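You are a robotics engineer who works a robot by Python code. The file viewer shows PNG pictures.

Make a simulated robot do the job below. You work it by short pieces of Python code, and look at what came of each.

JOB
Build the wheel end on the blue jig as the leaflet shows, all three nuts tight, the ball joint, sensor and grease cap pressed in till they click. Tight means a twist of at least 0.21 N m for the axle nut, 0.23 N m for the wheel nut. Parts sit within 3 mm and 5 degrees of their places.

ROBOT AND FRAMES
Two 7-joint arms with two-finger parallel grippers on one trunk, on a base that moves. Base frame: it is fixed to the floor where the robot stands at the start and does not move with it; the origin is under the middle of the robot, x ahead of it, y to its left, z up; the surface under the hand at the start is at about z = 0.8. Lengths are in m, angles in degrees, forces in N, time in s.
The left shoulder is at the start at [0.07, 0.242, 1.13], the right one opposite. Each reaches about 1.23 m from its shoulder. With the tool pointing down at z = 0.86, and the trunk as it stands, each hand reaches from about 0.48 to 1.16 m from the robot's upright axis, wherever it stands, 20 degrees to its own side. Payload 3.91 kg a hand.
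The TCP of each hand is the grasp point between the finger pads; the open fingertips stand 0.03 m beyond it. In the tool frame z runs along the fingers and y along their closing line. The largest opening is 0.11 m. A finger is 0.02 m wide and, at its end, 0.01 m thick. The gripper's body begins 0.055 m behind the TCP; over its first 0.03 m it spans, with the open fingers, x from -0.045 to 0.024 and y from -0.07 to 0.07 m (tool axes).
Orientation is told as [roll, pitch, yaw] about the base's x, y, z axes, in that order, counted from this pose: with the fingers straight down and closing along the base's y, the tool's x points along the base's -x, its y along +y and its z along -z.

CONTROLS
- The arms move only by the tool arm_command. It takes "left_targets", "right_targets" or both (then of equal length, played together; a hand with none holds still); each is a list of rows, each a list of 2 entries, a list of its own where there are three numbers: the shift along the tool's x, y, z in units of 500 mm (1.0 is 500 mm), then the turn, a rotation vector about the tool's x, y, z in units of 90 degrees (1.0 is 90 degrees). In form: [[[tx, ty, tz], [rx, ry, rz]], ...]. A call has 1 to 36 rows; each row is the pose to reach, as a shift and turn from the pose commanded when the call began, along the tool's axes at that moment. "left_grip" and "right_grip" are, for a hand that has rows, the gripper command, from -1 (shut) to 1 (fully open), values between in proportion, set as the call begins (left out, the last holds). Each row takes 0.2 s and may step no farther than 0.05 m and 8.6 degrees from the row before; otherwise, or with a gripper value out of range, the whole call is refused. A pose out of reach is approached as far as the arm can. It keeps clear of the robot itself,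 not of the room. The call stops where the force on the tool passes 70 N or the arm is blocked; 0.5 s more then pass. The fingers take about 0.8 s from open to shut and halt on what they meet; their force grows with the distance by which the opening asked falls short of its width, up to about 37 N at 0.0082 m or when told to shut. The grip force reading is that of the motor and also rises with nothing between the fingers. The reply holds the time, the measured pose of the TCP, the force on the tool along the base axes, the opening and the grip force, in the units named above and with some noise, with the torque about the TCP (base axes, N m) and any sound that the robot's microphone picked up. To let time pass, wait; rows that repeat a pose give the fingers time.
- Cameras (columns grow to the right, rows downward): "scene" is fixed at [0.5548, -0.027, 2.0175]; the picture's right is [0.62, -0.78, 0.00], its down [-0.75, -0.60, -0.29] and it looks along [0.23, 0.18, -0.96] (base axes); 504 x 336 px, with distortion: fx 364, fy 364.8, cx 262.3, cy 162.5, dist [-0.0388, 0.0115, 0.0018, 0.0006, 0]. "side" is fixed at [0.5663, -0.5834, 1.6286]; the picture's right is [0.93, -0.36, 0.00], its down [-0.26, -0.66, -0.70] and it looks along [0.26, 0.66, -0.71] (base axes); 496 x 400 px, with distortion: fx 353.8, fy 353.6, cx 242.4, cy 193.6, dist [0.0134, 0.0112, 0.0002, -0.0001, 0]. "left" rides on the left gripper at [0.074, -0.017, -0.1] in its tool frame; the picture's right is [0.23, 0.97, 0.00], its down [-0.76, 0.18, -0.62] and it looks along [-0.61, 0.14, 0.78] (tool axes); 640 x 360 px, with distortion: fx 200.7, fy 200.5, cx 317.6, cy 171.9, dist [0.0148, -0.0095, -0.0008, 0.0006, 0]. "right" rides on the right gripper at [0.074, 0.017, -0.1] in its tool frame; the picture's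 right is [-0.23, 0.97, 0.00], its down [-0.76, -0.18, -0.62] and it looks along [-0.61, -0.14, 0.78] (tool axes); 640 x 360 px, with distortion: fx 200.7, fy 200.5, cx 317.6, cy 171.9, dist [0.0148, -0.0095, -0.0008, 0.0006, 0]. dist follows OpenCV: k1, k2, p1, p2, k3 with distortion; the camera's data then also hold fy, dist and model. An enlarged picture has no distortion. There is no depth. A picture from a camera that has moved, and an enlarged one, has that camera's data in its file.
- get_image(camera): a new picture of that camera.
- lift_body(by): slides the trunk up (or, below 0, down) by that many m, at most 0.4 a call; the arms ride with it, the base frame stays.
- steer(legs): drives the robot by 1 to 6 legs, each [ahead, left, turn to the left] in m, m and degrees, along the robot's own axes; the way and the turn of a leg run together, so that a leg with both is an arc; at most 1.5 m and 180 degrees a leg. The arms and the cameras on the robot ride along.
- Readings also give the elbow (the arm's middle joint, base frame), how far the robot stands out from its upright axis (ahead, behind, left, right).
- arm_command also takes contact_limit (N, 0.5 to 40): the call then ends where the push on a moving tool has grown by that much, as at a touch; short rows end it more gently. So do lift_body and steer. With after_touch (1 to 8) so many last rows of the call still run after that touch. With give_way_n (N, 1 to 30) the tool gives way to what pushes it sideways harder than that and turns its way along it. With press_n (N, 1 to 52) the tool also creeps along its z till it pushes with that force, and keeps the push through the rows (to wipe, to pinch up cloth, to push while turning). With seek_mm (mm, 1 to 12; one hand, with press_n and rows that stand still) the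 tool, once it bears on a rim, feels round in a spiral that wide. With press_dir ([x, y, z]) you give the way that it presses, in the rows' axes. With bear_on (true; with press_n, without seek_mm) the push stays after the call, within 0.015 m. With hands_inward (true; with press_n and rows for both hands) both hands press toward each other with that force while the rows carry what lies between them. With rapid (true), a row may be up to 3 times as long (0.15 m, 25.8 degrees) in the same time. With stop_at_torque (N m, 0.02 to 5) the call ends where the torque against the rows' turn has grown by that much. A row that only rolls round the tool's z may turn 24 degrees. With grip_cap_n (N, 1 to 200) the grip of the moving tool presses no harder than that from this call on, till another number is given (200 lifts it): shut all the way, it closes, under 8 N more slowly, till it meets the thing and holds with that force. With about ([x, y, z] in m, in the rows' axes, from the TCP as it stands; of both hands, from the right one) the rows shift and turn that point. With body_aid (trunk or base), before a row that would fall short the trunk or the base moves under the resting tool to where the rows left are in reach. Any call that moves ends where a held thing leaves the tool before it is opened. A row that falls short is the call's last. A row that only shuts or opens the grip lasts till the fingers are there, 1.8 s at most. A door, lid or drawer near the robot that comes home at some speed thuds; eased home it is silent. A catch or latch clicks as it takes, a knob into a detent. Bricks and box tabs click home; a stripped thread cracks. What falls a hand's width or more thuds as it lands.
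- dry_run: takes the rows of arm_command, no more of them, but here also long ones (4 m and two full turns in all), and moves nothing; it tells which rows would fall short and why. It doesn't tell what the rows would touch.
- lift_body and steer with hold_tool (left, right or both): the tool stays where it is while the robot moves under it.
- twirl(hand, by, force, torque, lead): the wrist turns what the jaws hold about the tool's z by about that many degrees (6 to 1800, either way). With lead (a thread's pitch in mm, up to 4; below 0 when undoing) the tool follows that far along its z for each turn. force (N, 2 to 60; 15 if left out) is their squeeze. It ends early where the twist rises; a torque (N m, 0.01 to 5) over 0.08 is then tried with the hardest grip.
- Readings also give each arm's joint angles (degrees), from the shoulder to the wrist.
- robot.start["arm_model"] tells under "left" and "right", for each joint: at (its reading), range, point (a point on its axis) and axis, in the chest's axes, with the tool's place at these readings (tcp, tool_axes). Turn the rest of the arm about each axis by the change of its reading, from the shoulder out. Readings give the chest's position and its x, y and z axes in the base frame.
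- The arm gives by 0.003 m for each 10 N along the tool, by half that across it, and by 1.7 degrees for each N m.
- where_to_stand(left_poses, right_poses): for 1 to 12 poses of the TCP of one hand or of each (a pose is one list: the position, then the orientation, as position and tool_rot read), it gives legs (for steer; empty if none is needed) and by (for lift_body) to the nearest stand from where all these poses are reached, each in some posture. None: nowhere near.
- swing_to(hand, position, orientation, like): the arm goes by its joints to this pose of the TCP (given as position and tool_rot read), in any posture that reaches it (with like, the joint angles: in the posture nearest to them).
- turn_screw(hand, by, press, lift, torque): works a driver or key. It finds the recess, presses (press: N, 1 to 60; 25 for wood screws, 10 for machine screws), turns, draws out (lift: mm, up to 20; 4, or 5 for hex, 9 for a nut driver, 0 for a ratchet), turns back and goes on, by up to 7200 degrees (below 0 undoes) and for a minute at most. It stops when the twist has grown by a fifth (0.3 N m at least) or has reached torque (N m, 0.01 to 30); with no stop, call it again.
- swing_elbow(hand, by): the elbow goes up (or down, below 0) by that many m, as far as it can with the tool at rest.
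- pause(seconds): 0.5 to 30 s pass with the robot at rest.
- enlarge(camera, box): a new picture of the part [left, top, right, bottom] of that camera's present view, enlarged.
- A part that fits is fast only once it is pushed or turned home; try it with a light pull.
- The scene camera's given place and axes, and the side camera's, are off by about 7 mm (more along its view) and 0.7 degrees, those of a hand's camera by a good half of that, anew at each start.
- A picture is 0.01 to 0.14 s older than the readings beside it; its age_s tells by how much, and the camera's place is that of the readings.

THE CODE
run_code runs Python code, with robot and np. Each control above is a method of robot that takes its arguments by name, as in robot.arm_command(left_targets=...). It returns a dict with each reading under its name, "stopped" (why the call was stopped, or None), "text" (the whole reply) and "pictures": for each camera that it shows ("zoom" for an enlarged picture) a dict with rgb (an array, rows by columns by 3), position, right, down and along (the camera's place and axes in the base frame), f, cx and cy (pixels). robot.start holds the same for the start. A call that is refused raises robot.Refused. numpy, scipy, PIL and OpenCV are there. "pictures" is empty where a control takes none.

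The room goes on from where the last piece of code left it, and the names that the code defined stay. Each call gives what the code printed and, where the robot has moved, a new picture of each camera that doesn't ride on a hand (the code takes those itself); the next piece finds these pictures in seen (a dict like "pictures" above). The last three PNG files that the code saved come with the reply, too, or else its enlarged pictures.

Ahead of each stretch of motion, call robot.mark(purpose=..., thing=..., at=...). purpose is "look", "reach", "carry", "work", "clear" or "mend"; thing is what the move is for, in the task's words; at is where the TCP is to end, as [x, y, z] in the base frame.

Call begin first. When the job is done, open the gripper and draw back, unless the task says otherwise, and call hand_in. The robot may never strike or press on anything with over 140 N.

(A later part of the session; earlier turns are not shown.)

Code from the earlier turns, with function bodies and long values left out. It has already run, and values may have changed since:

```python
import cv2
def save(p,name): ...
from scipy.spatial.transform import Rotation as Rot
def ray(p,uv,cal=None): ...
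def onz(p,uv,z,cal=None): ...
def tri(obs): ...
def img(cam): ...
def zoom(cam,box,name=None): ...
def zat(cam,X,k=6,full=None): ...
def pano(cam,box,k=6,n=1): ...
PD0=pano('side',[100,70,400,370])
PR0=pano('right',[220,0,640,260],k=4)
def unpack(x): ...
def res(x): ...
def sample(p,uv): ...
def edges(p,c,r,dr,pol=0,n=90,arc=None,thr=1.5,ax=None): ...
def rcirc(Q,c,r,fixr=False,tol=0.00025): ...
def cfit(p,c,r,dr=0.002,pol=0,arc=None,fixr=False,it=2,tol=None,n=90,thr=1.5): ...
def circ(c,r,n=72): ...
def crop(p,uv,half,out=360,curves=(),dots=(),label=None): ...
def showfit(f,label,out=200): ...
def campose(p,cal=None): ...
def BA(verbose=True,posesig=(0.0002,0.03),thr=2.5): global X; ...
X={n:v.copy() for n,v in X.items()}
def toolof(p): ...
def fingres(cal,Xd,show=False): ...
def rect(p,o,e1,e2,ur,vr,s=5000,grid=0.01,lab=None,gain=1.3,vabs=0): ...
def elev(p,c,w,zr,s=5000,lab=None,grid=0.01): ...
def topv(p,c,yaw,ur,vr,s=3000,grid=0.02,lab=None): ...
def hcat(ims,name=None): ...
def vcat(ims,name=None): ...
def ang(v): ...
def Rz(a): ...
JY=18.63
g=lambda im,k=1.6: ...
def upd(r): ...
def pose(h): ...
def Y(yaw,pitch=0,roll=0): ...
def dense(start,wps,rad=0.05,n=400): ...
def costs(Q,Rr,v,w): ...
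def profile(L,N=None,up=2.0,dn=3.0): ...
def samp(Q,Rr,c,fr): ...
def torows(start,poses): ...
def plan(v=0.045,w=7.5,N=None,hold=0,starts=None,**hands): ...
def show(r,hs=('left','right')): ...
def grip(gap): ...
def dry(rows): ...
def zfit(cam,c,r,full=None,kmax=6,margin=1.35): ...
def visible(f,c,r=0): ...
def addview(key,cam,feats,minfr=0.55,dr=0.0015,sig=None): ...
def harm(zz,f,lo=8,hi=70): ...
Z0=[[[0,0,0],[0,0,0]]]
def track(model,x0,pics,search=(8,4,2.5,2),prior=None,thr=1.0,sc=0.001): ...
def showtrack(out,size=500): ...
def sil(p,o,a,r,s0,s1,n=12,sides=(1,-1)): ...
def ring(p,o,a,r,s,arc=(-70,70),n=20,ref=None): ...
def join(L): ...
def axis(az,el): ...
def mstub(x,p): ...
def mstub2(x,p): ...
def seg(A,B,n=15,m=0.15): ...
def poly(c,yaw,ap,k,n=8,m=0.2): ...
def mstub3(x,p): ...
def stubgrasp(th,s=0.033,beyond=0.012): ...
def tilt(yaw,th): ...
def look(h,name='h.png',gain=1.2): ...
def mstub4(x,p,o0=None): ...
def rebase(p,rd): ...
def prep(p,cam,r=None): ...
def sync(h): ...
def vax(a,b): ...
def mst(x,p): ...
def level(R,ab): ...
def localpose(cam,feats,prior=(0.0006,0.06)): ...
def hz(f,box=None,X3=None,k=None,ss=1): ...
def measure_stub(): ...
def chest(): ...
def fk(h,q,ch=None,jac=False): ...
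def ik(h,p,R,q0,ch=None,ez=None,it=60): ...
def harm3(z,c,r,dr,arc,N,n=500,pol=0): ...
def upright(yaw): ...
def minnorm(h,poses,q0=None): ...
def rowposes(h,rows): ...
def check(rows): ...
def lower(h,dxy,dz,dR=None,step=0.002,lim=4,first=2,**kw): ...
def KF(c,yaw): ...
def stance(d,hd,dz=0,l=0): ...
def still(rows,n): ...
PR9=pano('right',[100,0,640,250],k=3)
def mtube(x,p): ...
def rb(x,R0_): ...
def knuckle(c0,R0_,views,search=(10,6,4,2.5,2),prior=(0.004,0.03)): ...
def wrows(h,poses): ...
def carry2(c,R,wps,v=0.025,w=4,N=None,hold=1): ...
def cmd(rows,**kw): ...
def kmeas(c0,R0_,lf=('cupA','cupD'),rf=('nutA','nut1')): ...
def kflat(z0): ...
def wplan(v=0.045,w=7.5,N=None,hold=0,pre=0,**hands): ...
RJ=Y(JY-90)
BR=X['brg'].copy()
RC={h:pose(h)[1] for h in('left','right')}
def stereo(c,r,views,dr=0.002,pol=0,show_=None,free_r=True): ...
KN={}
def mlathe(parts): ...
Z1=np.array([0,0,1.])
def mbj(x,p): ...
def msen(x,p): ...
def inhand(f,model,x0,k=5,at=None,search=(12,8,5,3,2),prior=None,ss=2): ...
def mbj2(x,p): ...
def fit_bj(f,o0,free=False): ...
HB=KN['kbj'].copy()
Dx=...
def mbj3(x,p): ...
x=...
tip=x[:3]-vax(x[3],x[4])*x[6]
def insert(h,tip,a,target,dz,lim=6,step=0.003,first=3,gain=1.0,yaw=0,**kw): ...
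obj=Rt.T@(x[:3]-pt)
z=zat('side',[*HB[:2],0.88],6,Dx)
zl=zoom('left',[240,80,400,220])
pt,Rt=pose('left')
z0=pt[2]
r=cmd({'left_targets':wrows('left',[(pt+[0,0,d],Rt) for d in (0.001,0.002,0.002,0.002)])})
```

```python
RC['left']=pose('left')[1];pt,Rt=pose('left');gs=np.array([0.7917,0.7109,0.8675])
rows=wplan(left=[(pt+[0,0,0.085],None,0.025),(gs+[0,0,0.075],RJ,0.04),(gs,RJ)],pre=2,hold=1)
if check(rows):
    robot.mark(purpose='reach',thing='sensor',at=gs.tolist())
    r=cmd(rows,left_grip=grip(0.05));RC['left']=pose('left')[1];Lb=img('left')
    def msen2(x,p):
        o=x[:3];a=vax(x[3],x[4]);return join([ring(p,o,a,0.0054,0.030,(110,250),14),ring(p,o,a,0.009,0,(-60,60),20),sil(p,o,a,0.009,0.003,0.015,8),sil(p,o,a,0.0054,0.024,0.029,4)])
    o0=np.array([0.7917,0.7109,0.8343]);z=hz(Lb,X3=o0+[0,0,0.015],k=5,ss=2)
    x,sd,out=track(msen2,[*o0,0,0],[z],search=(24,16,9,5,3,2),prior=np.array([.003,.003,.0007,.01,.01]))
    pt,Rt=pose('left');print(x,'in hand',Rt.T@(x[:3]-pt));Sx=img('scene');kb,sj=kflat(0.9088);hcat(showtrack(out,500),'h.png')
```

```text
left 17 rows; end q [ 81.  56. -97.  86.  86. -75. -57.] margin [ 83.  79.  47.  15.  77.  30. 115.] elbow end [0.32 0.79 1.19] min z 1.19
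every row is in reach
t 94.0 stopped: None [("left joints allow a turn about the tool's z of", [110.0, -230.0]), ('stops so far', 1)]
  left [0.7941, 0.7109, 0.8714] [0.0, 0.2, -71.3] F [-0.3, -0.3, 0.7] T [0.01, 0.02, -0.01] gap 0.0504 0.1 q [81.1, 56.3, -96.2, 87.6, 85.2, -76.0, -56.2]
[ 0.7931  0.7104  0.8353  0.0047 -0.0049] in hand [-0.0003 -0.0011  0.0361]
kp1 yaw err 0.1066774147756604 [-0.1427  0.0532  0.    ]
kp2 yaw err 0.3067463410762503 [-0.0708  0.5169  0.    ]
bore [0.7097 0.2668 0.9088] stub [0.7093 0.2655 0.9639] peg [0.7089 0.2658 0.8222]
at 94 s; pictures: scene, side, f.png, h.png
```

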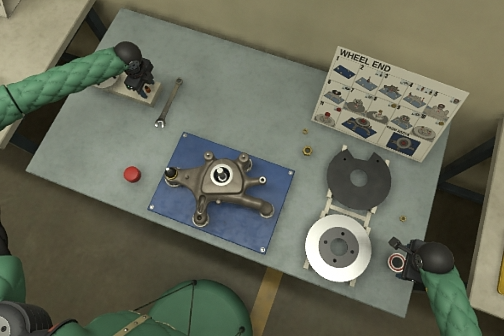

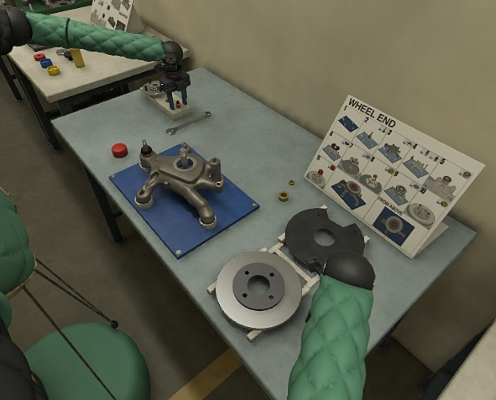

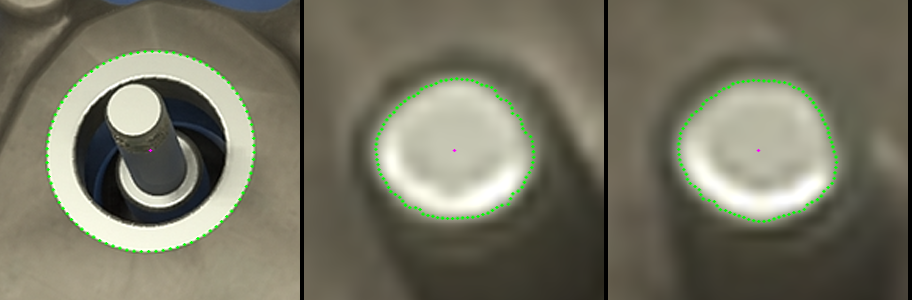

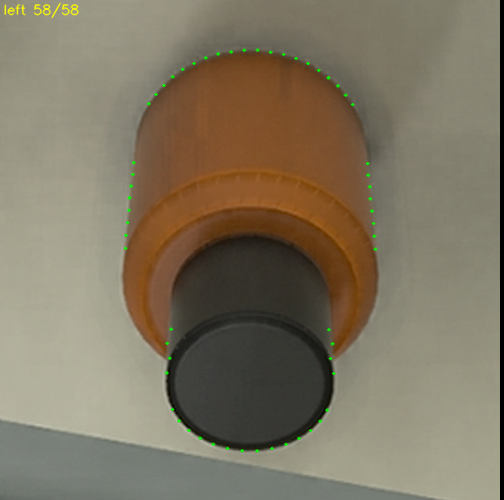

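```python
pt,Rt=pose('left')
r=cmd(wplan(left=[(pt+Rt@np.array([-0.0003,-0.0011,0.002]),Rt)],N=1,hold=4),left_grip=-1)
p,R=pose('left');osn=np.array([0,0,p[2]-0.8348]);HS=KN['ksen'].copy()
t1=np.array([*HS[:2],HS[2]+0.032])-RJ@osn
rows=wplan(left=[(p+[0,0,0.13],None,0.09),(np.array([*t1[:2],1.0]),None,0.03),(t1,RJ)],v=0.042,hold=1)
if 0.014<r['left_finger_gap']<0.02 and check(rows):
    robot.mark(purpose='carry',thing='sensor',at=(t1-[0,0,0.032]).tolist())
    r=cmd(rows);RC['left']=pose('left')[1];Lb=look('left');print(t1,r['left_elbow'])
    zd=zat('side',[*HS[:2],0.915],6,Dx);zs=zat('scene',[*HS[:2],0.915],6,Sx);hcat([cv2.resize(g(z['rgb']),None,fx=1.8,fy=1.8) for z in(zd,zs)],'f.png')
```

```text
t 95.1 stopped: None [('left_mean force', [-0.1, 0.2, 2.92]), ('right_mean force', [0.01, 0.05, -0.3]), ("left joints allow a turn about the tool's z of", [110.0, -230.0]), ('stops so far', 1)]
  left [0.7911, 0.71, 0.8699] [0.2, -0.2, -71.2] F [-1.2, 0.1, 2.9] T [-0.01, 0.0, 0.0] gap 0.0165 36.9 q [80.9, 56.4, -96.0, 87.6, 85.3, -75.7, -56.3]
left 20 rows; end q [ 86.  22. -95. 107.  84. -85.  -3.] margin [ 82.  45.  51.  35.  75.  28. 115.] elbow end [0.56 0.6  1.2 ] min z 1.19
every row is in reach
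t 100.0 stopped: None [("left joints allow a turn about the tool's z of", [160.0, -180.0]), ('stops so far', 1)]
  left [0.7833, 0.1564, 0.9623] [0.1, 0.1, -71.2] F [0.5, 0.4, -0.5] T [-0.02, 0.01, 0.0] gap 0.0165 37.4 q [86.4, 22.5, -95.3, 108.3, 84.3, -84.5, -2.2]
left cam pose [0.7833 0.1564 0.9623] [  0.1131   0.0521 -71.1776]
[0.7823 0.1563 0.9618] [0.5586, 0.6083, 1.2099]
at 100 s; pictures: scene, side, h.png, f.png
```

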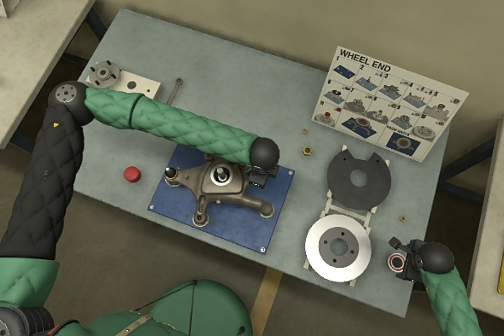

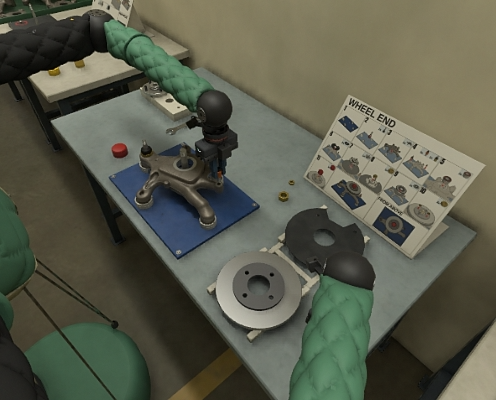

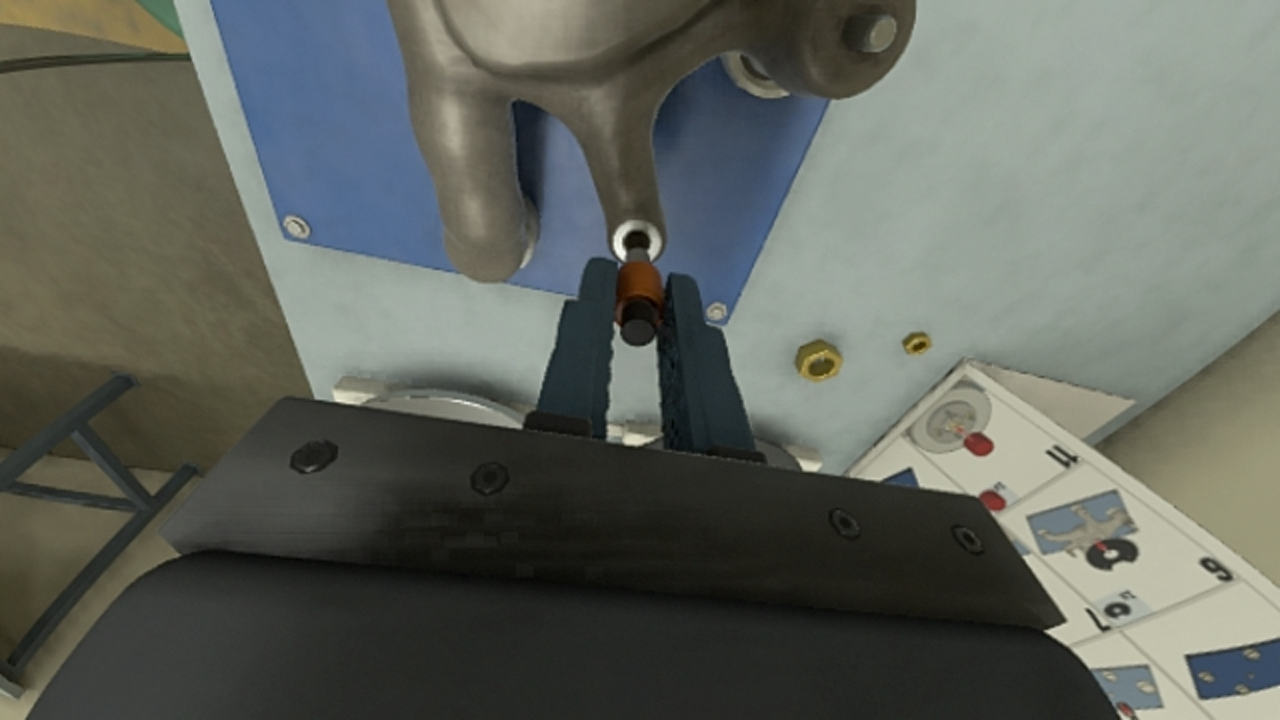

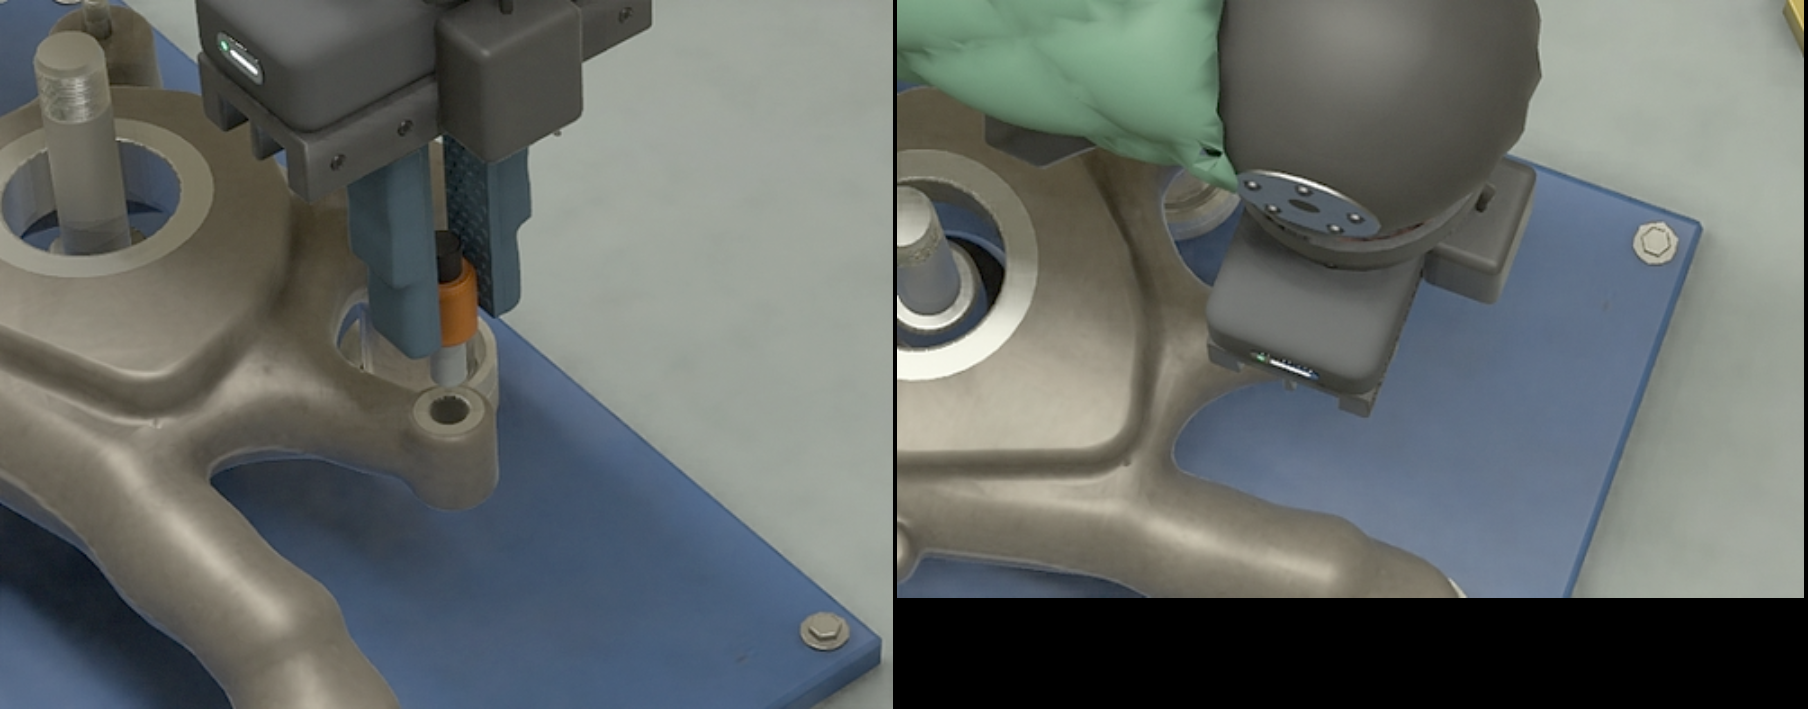

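```python
pt,Rt=pose('left');o0=pt+Rt@osn
zl=hz(Lb,X3=o0-[0,0,0.005],k=5,ss=1.5)
def msen3(x,p):
    o=x[:3];a=vax(x[3],x[4]);rs,ls=x[5:7];d=x[7:10]
    if p['cam']=='left':
        P,T=join([ring(p,o,a,0.0054,0.030,(110,250),14),ring(p,o,a,0.009,0,(-50,50),16),sil(p,o,a,0.0054,0.024,0.029,4),sil(p,o,a,rs,-ls+0.002,-0.009,6),ring(p,o,a,rs,-ls,(-50,50),10),ring(p,HS,Z1,x[10],0,(-100,100),30)])
        return P+d,T
    return join([ring(p,o,a,0.009,0,(-10,70),10),ring(p,o,a,rs,-ls,(-60,60),10),sil(p,o,a,rs,-ls+0.002,-0.007,5),sil(p,o,a,0.009,0.003,0.014,6,sides=(1,)),sil(p,o,a,0.0054,0.024,0.029,4,sides=(1,))])
x,sd,out=track(msen3,[*o0,0,0,0.005,0.018,0,0,0,0.0063],[zl,zd],search=(10,7,5,3,2),prior=np.array([.002,.002,.002,.01,.01,.0005,.004,.001,.001,.0007,.0005]))
print(o0,x[:3],np.degrees(x[3:5]),x[5:],sd);tip=x[:3]-vax(x[3],x[4])*x[6];print('tip-hole',(tip-HS)*1000);hcat(showtrack(out,700),'f.png');
```

```text
[0.7833 0.1565 0.9272] [0.783  0.1558 0.9278] [ 0.0661 -0.1487] [ 0.0052  0.0188  0.0004  0.0007 -0.0005  0.0065] [0.0001 0.0001 0.0001 0.0027 0.0038 0.0001 0.0002 0.0001 0.0002 0.0004 0.0001]
tip-hole [ 0.5987 -0.4646 14.3101]
at 100 s; pictures: f.png
```

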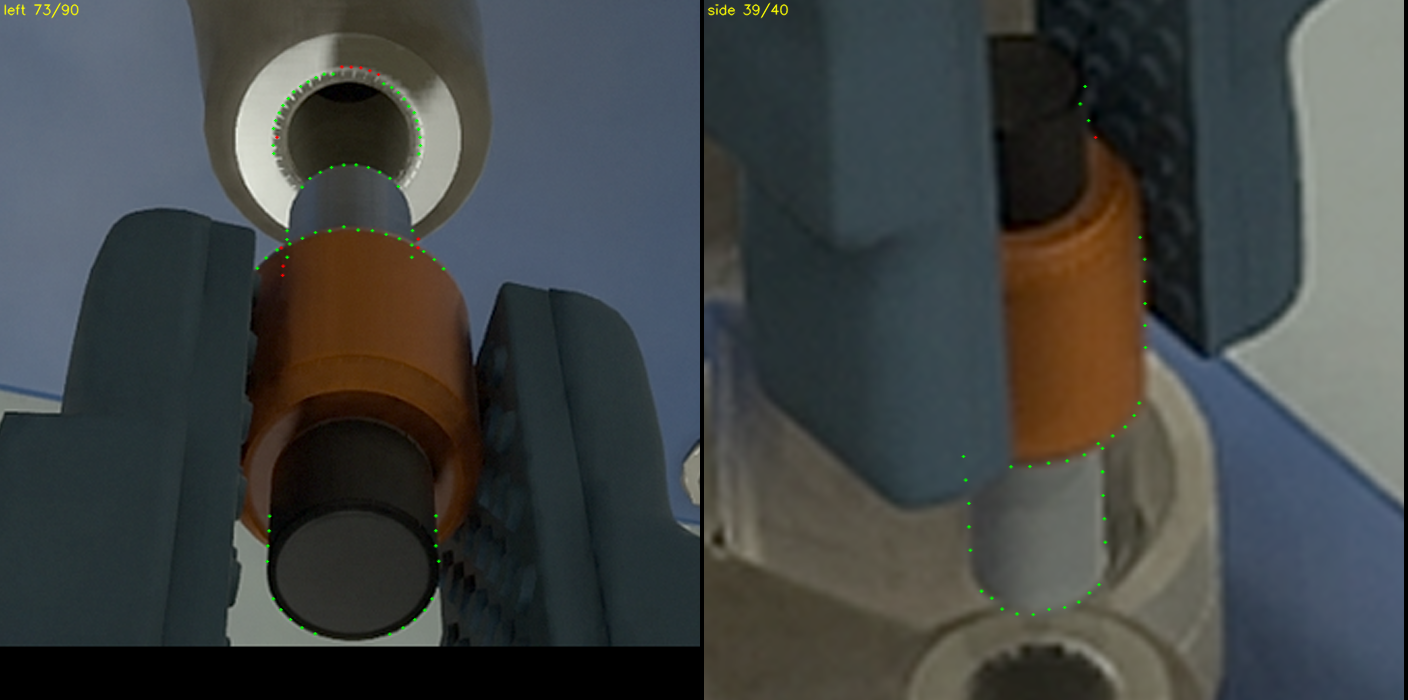

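```python
osn=Rt.T@(x[:3]-pt)
r=insert('left',tip,vax(x[3],x[4]),HS,0.036,lim=6,gain=0.8)
pt,Rt=pose('left');print('shoulder',(pt+Rt@osn-HS)*1000)
```

```text
t 103.0 stopped: stopped in row 12 (left hand): the force on the tool changed by as much as was asked; the commanded pose now lies on the row's line, as far along as the tool got [("left joints allow a turn about the tool's z of", [170.0, -180.0]), ('heard', 'snap'), ('stops so far', 1), ('stopped in row 12 (left hand)', "the force on the tool changed by as much as was asked; the commanded pose now lies on the row's line, as far along as the tool got")]
  left [0.7814, 0.1567, 0.9299] [0.2, 0.0, -71.3] F [3.4, -1.1, -0.6] T [-0.04, -0.15, -0.01] gap 0.0165 36.8 q [84.3, 22.5, -96.5, 107.9, 81.7, -83.1, -2.2]
shoulder [-1.2042 -0.2505  0.7068]
at 103 s; pictures: scene, side
```

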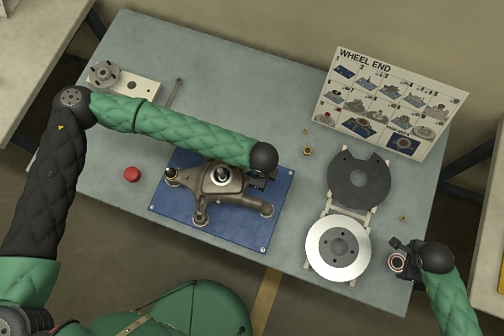

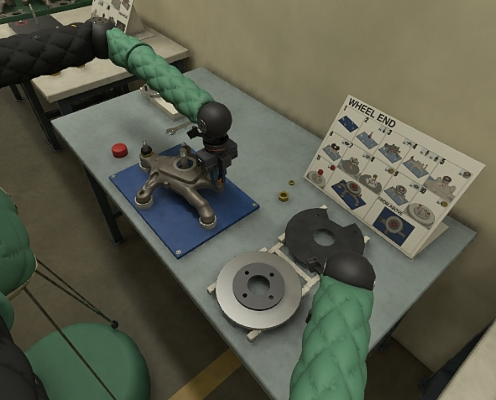

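```python
robot.mark(purpose='work',thing='sensor',at=pt.tolist())
pt,Rt=pose('left');z0=pt[2]
r=cmd({'left_targets':wrows('left',[(pt+[0.0006,0,d],Rt) for d in (0.001,0.002,0.002,0.002)])})
print('rose',(r['left_position'][2]-z0)*1000)
Lb=img('left');zl=hz(Lb,X3=HS+[0,0,0.008],k=5);zd=zat('side',HS,6,Dx);hcat([cv2.resize(g(z['rgb']),None,fx=1.5,fy=1.5) for z in(zd,zl)],'f.png');
```

```text
t 103.8 stopped: None [('left_mean force', [-1.15, -0.54, -6.9]), ('right_mean force', [-0.35, -0.07, -0.21]), ("left joints allow a turn about the tool's z of", [170.0, -180.0]), ('stops so far', 1)]
  left [0.7815, 0.1567, 0.9299] [0.1, 0.0, -71.3] F [-2.0, -1.2, -7.3] T [-0.06, -0.05, 0.0] gap 0.0165 37.4 q [84.3, 22.4, -96.4, 107.8, 81.8, -83.2, -2.3]
rose 0.0
at 104 s; pictures: scene, side, f.png
```

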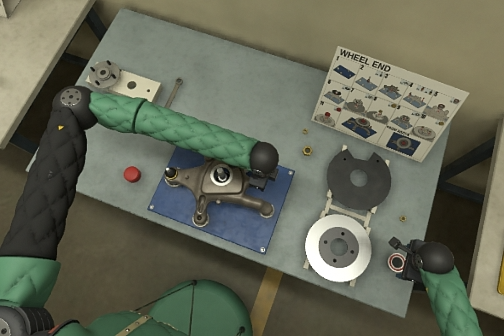

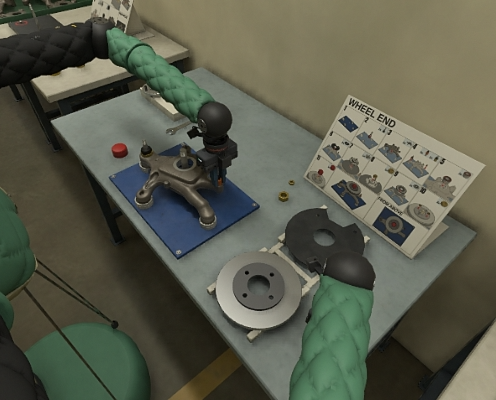

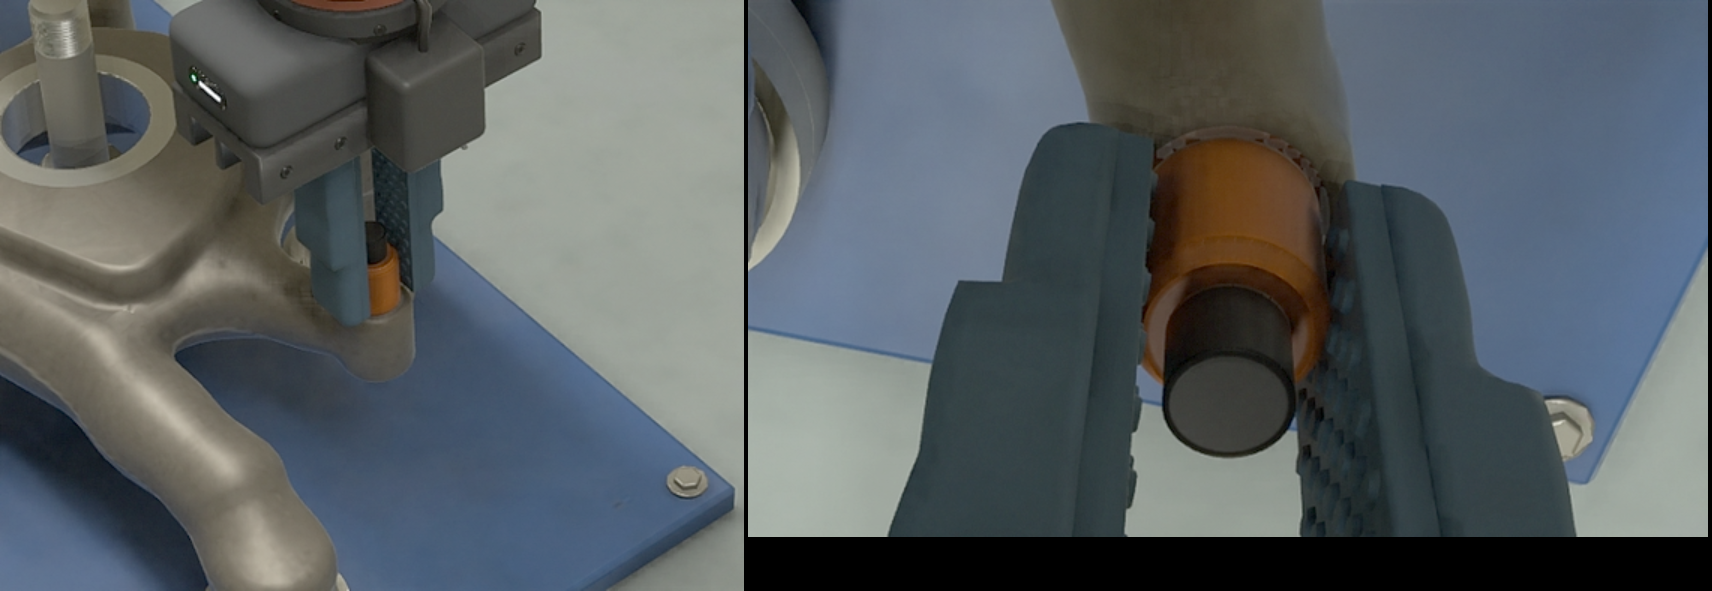

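```python
Rb=img('right');z=zfit('right',BR,0.03,Rb);f=cfit(z,BR,0.026,0.003,1,it=3);print(f['c'],f['r'],f['fr'],BR)
BRh=f['c'].copy()
def mbr(x,p):
    o=np.array([*BR[:2],0]);return join([ring(p,o,Z1,x[0],BR[2],(100,260),20),ring(p,o,Z1,x[0],x[1],(-50,50),20),ring(p,o,Z1,x[2],x[3],(-30,30),16)])
ims=[elev(PD0,BR,0.04,(0.72,0.9),3500,'brg D'),elev(PR0,BR,0.04,(0.74,0.88),4500,'brg R0'),elev(PR9,BR,0.04,(0.76,0.87),5500,'brg R9')]
hcat(ims,'f.png')
DC=X['dc'].copy();SC=X['shc'].copy();KD=KF(DC,JY);KS=KF(SC,JY)
zz=[zat('left',KD(-0.105,0,0.825),4,Lb),zat('side',KD(0.06,-0.09,0.82),6,Dx),zat('side',KS(0.0,-0.11,0.82),6,Dx)]
hcat([g(z['rgb'],1.5) for z in zz],'h.png');
```

```text
[ 0.8549 -0.3399  0.832 ] 0.025786781186673564 1.0 [ 0.8549 -0.3411  0.832 ]
at 104 s; pictures: f.png, h.png
```

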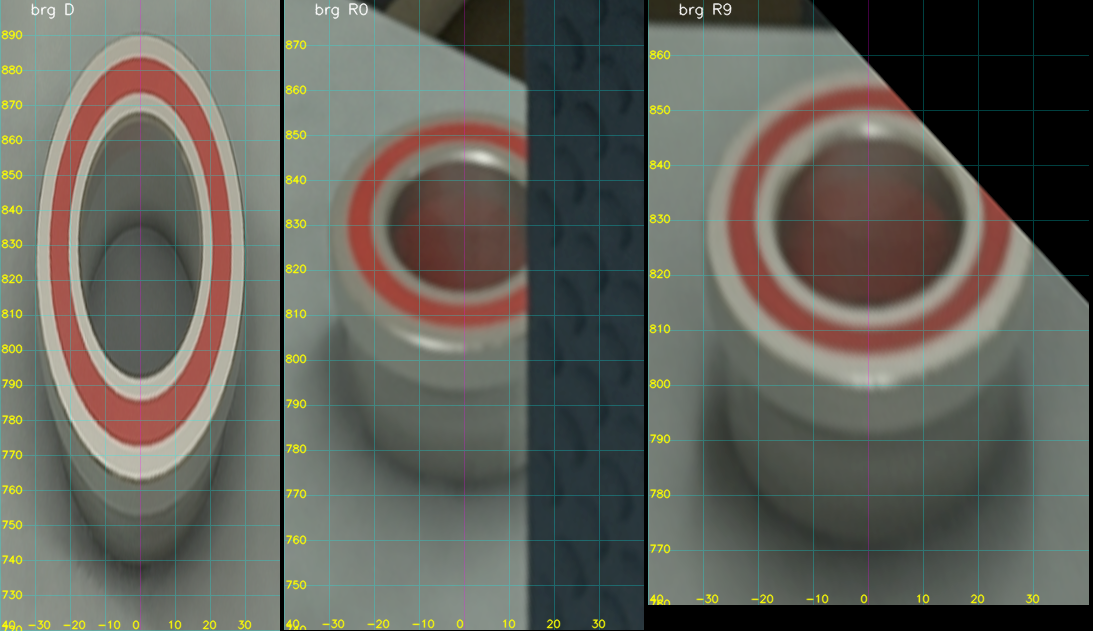

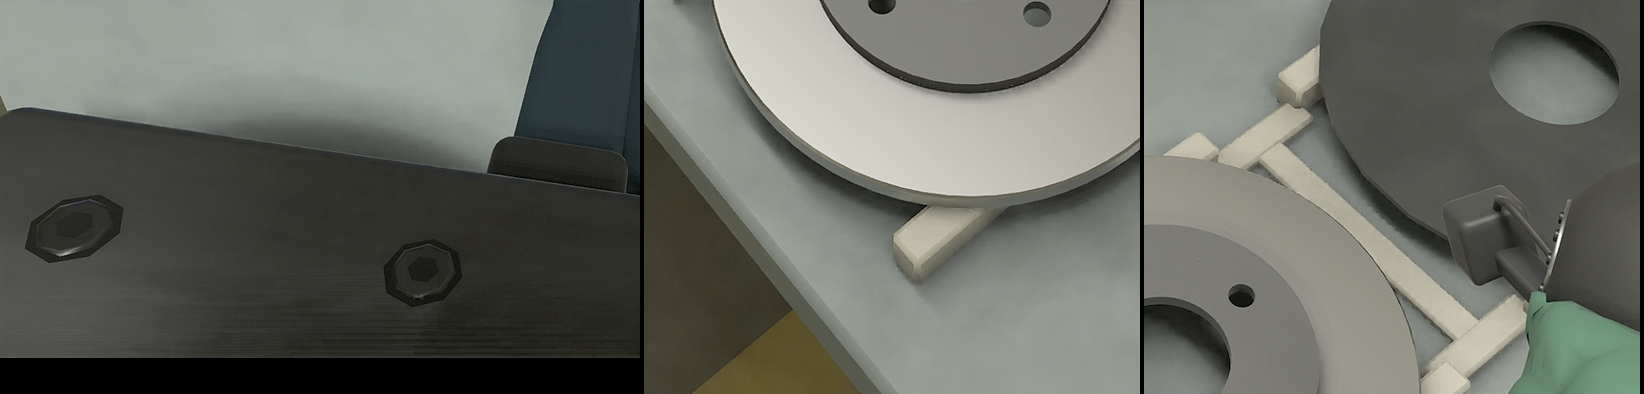

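```python
RC={h:pose(h)[1] for h in('left','right')};pl,_=pose('left')
gbr=np.array([*BRh[:2],0.8553]);pk=np.array([0.80,0.52,1.04])
rows=wplan(left=[(pl+[0,0,0.11],None,0.05),(pk,RJ)],right=[(gbr+[0,0,0.03],RJ,0.01),(gbr,RJ)],pre=2,hold=1)
if check(rows):
    robot.mark(purpose='reach',thing='bearing (left hand clears the sensor)',at=gbr.tolist())
    r=cmd(rows,left_grip=grip(0.06),right_grip=grip(0.072));RC={h:pose(h)[1] for h in('left','right')}
    Rb=img('right');z=zfit('right',BR,0.03,Rb);f=cfit(z,BRh,0.026,0.003,1,it=3);pt,Rt=pose('right');print(f['c'],f['r'],f['fr'],'in hand',Rt.T@(f['c']-pt))
    save(z,'f.png')
```

```text
left 16 rows; end q [ 90.  50. -92. 102.  90. -88. -37.] margin [ 80.  46.  50.  34.  74.  27. 135.] elbow end [0.37 0.77 1.25] min z 1.19
right 16 rows; end q [  67.   84.  -87.  113. -101.   72.  -61.] margin [100.  61.  60.  29.  63.  38. 110.] elbow end [ 0.51 -0.66  1.2 ] min z 1.2
every row is in reach
t 108.7 stopped: None [("left joints allow a turn about the tool's z of", [130.0, -210.0]), ("right joints allow a turn about the tool's z of", [230.0, -110.0]), ('stops so far', 1)]
  left [0.8022, 0.5198, 1.042] [-0.2, 0.0, -71.2] F [-0.4, 0.7, 0.2] T [-0.03, -0.01, -0.03] gap 0.0602 0.0 q [90.0, 50.3, -90.9, 102.8, 89.6, -88.8, -36.0]
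  right [0.8539, -0.3402, 0.8555] [0.1, 0.4, -71.5] F [-0.6, -0.4, -0.2] T [-0.03, -0.01, -0.01] gap 0.0717 0.0 q [65.9, 85.1, -86.8, 113.1, -100.5, 71.1, -61.7]
[ 0.8538 -0.3401  0.832 ] 0.02580413952457611 1.0 in hand [-0.0001 -0.0001  0.0235]
at 109 s; pictures: scene, side, f.png
```

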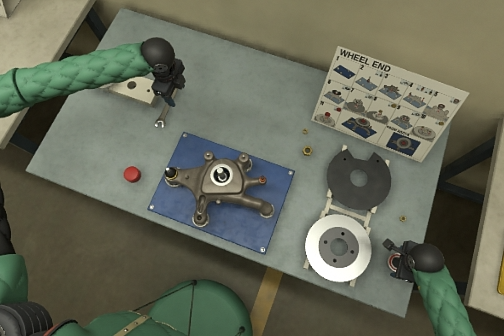

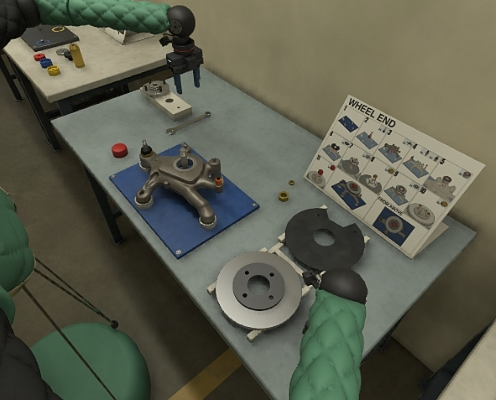

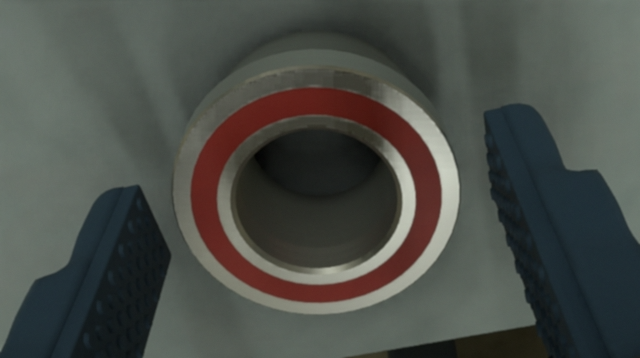

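```python
r=cmd({'right_targets':Z0},right_grip=-1)
p,R=pose('right');obr=np.array([0,0,p[2]-0.832]);KB=KN['kbore'].copy()
robot.mark(purpose='carry',thing='bearing',at=[*KB[:2],0.9168+obr[2]])
r=cmd(wplan(right=[(p+[0,0,0.025],R)],N=3))
Rb=img('right');pt,Rt=pose('right');c=pt+Rt@obr;z=zfit('right',c,0.03,Rb);f=cfit(z,c,0.026,0.003,1,it=3);print('in hand',Rt.T@(f['c']-pt),f['r'],f['fr'])
if np.linalg.norm(f['c']-c)<0.001 and r['right_ft_force'][2]<-2:
    t1=np.array([*KB[:2],0.976+0.034+obr[2]])
    rows=wplan(right=[(np.array([0.83,-0.24,1.0]),None,0.15),(t1+[0,-0.03,0.012],RJ,0.03),(t1,RJ)],v=0.04,hold=1)
    if check(rows):
        r=cmd(rows);RC['right']=pose('right')[1];Rb=look('right');print(t1)
```

```text
t 109.7 stopped: None [('left_mean force', [0.1, -0.14, 0.15]), ('right_mean force', [0.19, 0.18, 0.39]), ("right joints allow a turn about the tool's z of", [230.0, -110.0]), ('stops so far', 1)]
  right [0.8537, -0.3406, 0.8556] [0.3, 0.1, -71.5] F [1.0, 0.8, -0.6] T [0.04, -0.07, -0.01] gap 0.0584 37.2 q [65.8, 85.2, -86.8, 113.3, -100.8, 71.1, -61.5]
t 110.5 stopped: None [("right joints allow a turn about the tool's z of", [230.0, -110.0]), ('stops so far', 1)]
  right [0.853, -0.3409, 0.8808] [0.2, 0.2, -71.5] F [-0.2, 0.5, -2.4] T [0.0, 0.0, 0.03] gap 0.0584 36.4 q [66.8, 86.1, -85.2, 114.3, -99.5, 73.4, -61.8]
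in hand [ 0.0001 -0.      0.0236] 0.0257540424234836 1.0
right 21 rows; end q [ 80.  26. -82. 114. -97.  97.  -4.] margin [ 90.  49.  62.  17.  65.  17. 111.] elbow end [ 0.8  -0.22  1.16] min z 1.16
every row is in reach
t 115.9 stopped: None [("right joints allow a turn about the tool's z of", [180.0, -160.0]), ('stops so far', 1)]
  right [0.7104, 0.2681, 1.0307] [0.0, 0.0, -71.2] F [-0.2, 0.0, -3.5] T [-0.03, 0.01, 0.01] gap 0.0584 36.9 q [80.7, 26.5, -82.0, 116.2, -96.4, 97.1, -3.0]
right cam pose [0.7104 0.2681 1.0307] [  0.0239  -0.0367 -71.2084]
[0.7097 0.2668 1.0336]
at 116 s; pictures: scene, side, h.png
```

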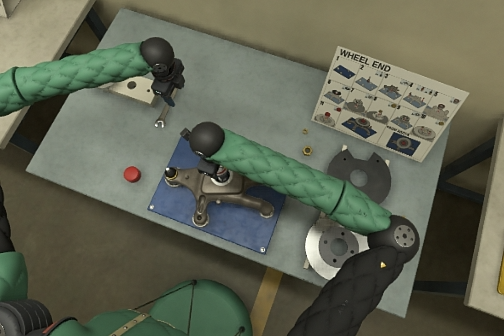

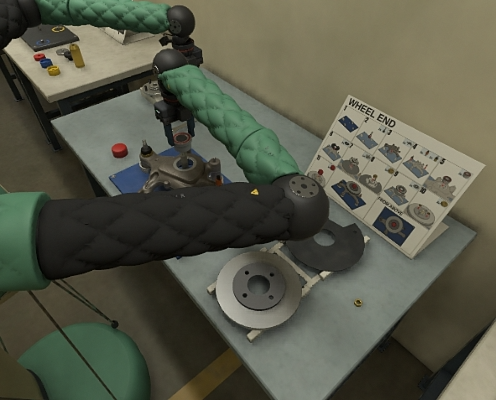

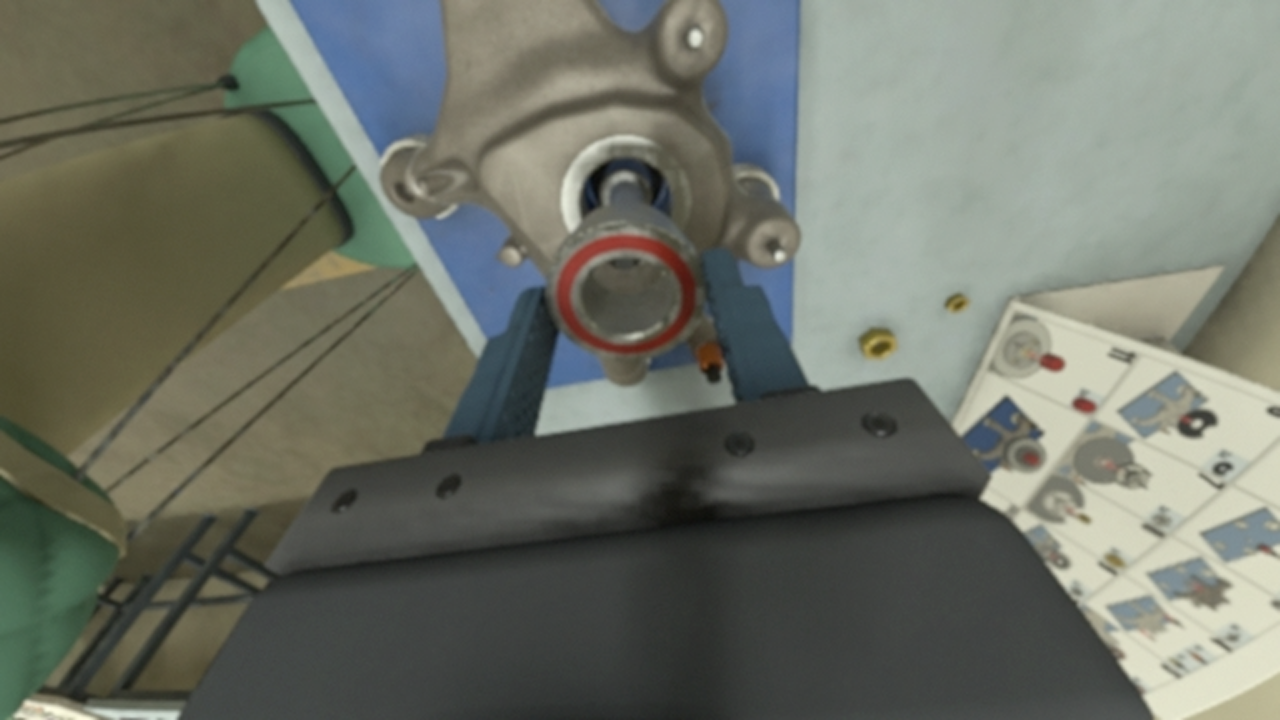

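```python
t2=np.array([*KB[:2],0.9140+0.034+obr[2]])
r=cmd(wplan(right=[(t2+[0,0,0.035],RJ),(t2,RJ)],v=0.018,hold=1));RC['right']=pose('right')[1];Rb=img('right')
pt,Rt=pose('right');o0=pt+Rt@obr
zr=hz(Rb,X3=o0-[0,0,0.02],k=2.4,ss=1);zd=zat('side',o0-[0,0,0.02],6,Dx)
def mbr(x,p):
    o=x[:3];a=vax(x[3],x[4]);rs,ls=x[5:7];d=x[7:10]
    if p['cam']=='right':
        P,T=join([ring(p,o,a,0.026,0,(-110,110),40),ring(p,o,a,0.0205,0,(-110,110),30),ring(p,o,a,rs,-ls,(-45,45),20),ring(p,KB,Z1,0.036,0,(-75,75),40)])
        return P+d,T
    return join([ring(p,o,a,0.026,0,(-50,140),30),ring(p,o,a,rs,-ls,(-50,70),20),sil(p,o,a,rs,-ls+0.002,-0.02,6)])
x,sd,out=track(mbr,[*o0,0,0,0.026,0.034,0,0,0],[zr,zd],search=(8,6,4,3,2),prior=np.array([.002,.002,.002,.01,.01,.0005,.001,.001,.001,.0007]))
print(o0,x[:3],np.degrees(x[3:5]),x[5:],sd);tip=x[:3]-vax(x[3],x[4])*x[6];print('tip-hole',(tip-KB)*1000);hcat(showtrack(out,700),'f.png');
```

```text
t 117.5 stopped: None [("right joints allow a turn about the tool's z of", [180.0, -160.0]), ('stops so far', 1)]
  right [0.708, 0.2657, 0.9702] [0.0, -0.1, -71.2] F [0.0, 0.1, -3.1] T [0.03, 0.01, -0.02] gap 0.0584 37.0 q [77.2, 26.7, -84.9, 115.7, -101.2, 94.3, -3.5]
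[0.708  0.2657 0.9466] [0.7085 0.266  0.947 ] [0.3782 0.2921] [ 0.0259  0.0317 -0.0007 -0.0007 -0.0013] [0.0001 0.0001 0.0001 0.003  0.0027 0.0001 0.0002 0.0001 0.0001 0.0003]
tip-hole [-1.3528 -0.9767  6.4388]
at 118 s; pictures: scene, side, f.png
```

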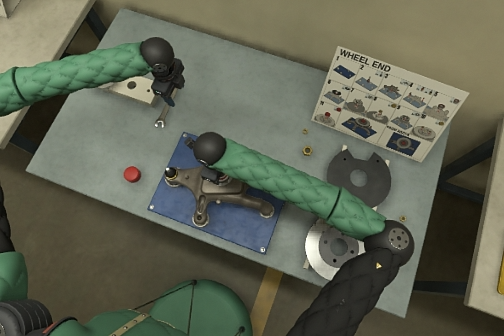

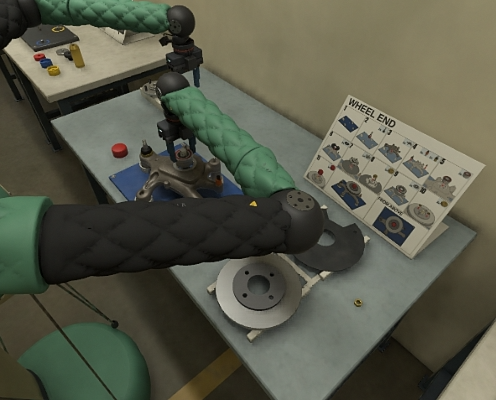

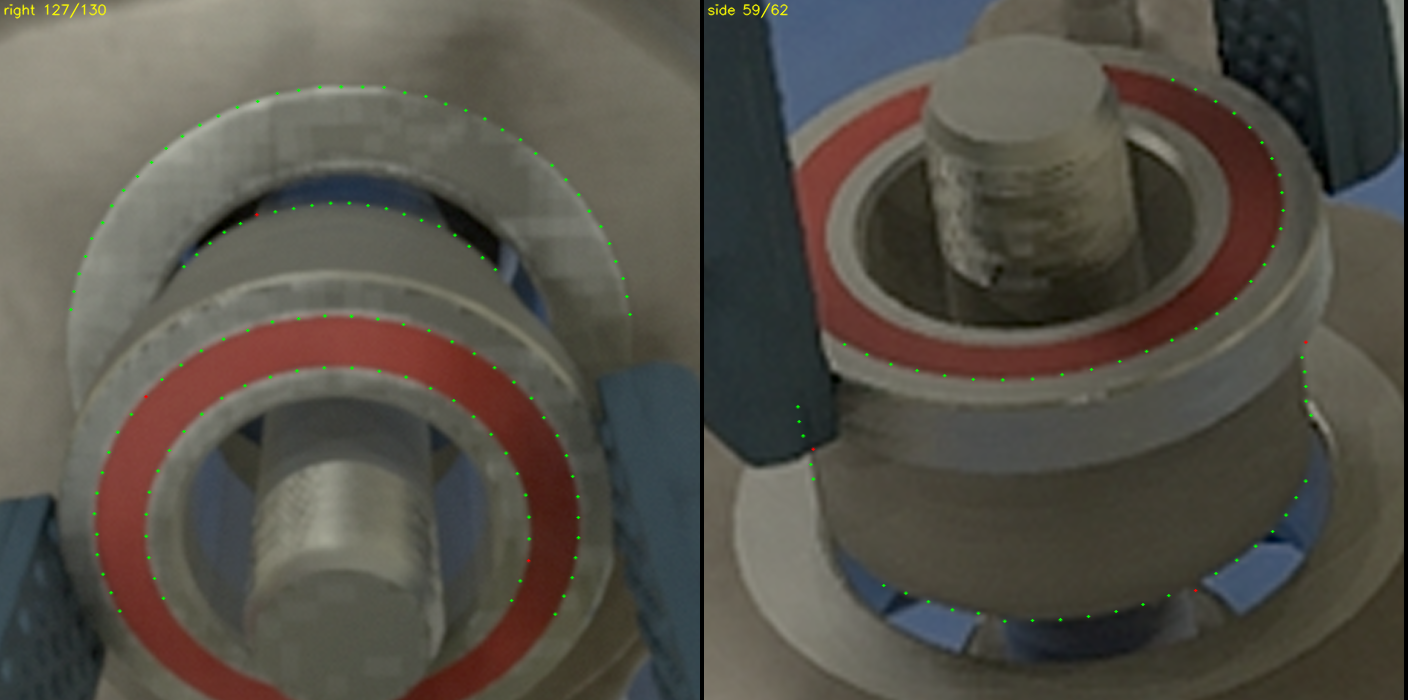

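```python
obr=Rt.T@(x[:3]-pt)
r=insert('right',tip,vax(x[3],x[4]),KB,0.035,lim=8,gain=0.8,step=0.0025,first=2)
pt,Rt=pose('right');print('top above knuckle face',(pt+Rt@obr-KB)*1000)
```

```text
t 121.1 stopped: stopped in row 15 (right hand): the force on the tool changed by as much as was asked; the commanded pose now lies on the row's line, as far along as the tool got [("right joints allow a turn about the tool's z of", [180.0, -170.0]), ('stops so far', 1), ('stopped in row 15 (right hand)', "the force on the tool changed by as much as was asked; the commanded pose now lies on the row's line, as far along as the tool got")]
  right [0.709, 0.2685, 0.942] [0.0, -0.1, -71.2] F [-0.4, 0.1, -1.9] T [-0.04, 0.01, 0.01] gap 0.0583 36.4 q [76.3, 26.7, -86.8, 114.9, -102.9, 92.5, -4.0]
top above knuckle face [-0.1433  1.9851  9.9766]
at 121 s; pictures: scene, side
```

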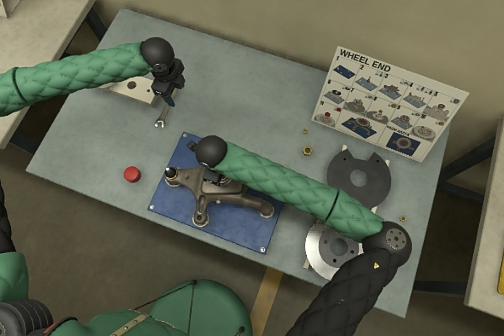

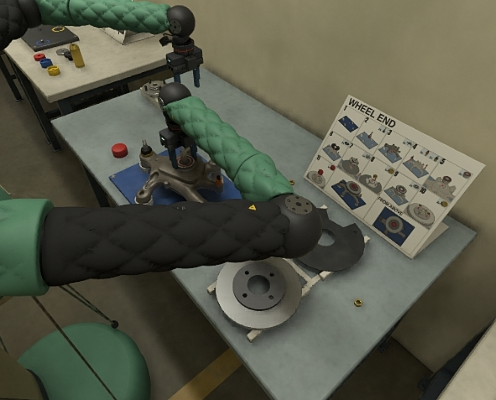

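```python
Rb=img('right');zr=hz(Rb,X3=KB+[0,0,0.005],k=2.6);zd=zat('side',KB,6,Dx)
for z_ in (zd,zr):
    f=cfit(z_,KB+[0,0,0.009],0.026,0.002,1,it=3);print(f['c'],f['r'],f['fr'])
print(tri([(z_,cfit(z_,KB+[0,0,0.009],0.026,0.002,1,it=3)['uv']) for z_ in (zd,zr)]))
hcat([cv2.resize(g(zd['rgb'][100:300,130:370]),None,fx=4,fy=4,interpolation=cv2.INTER_CUBIC),cv2.resize(g(zr['rgb']),None,fx=1.5,fy=1.5)],'f.png');
```

```text
[0.7102 0.2671 0.9178] 0.025837471667566076 0.7555555555555555
[0.709  0.2681 0.9178] 0.02584947854169161 0.8333333333333334
(array([0.7096, 0.2677, 0.9173]), [0.7, 0.7])
at 121 s; pictures: f.png
```

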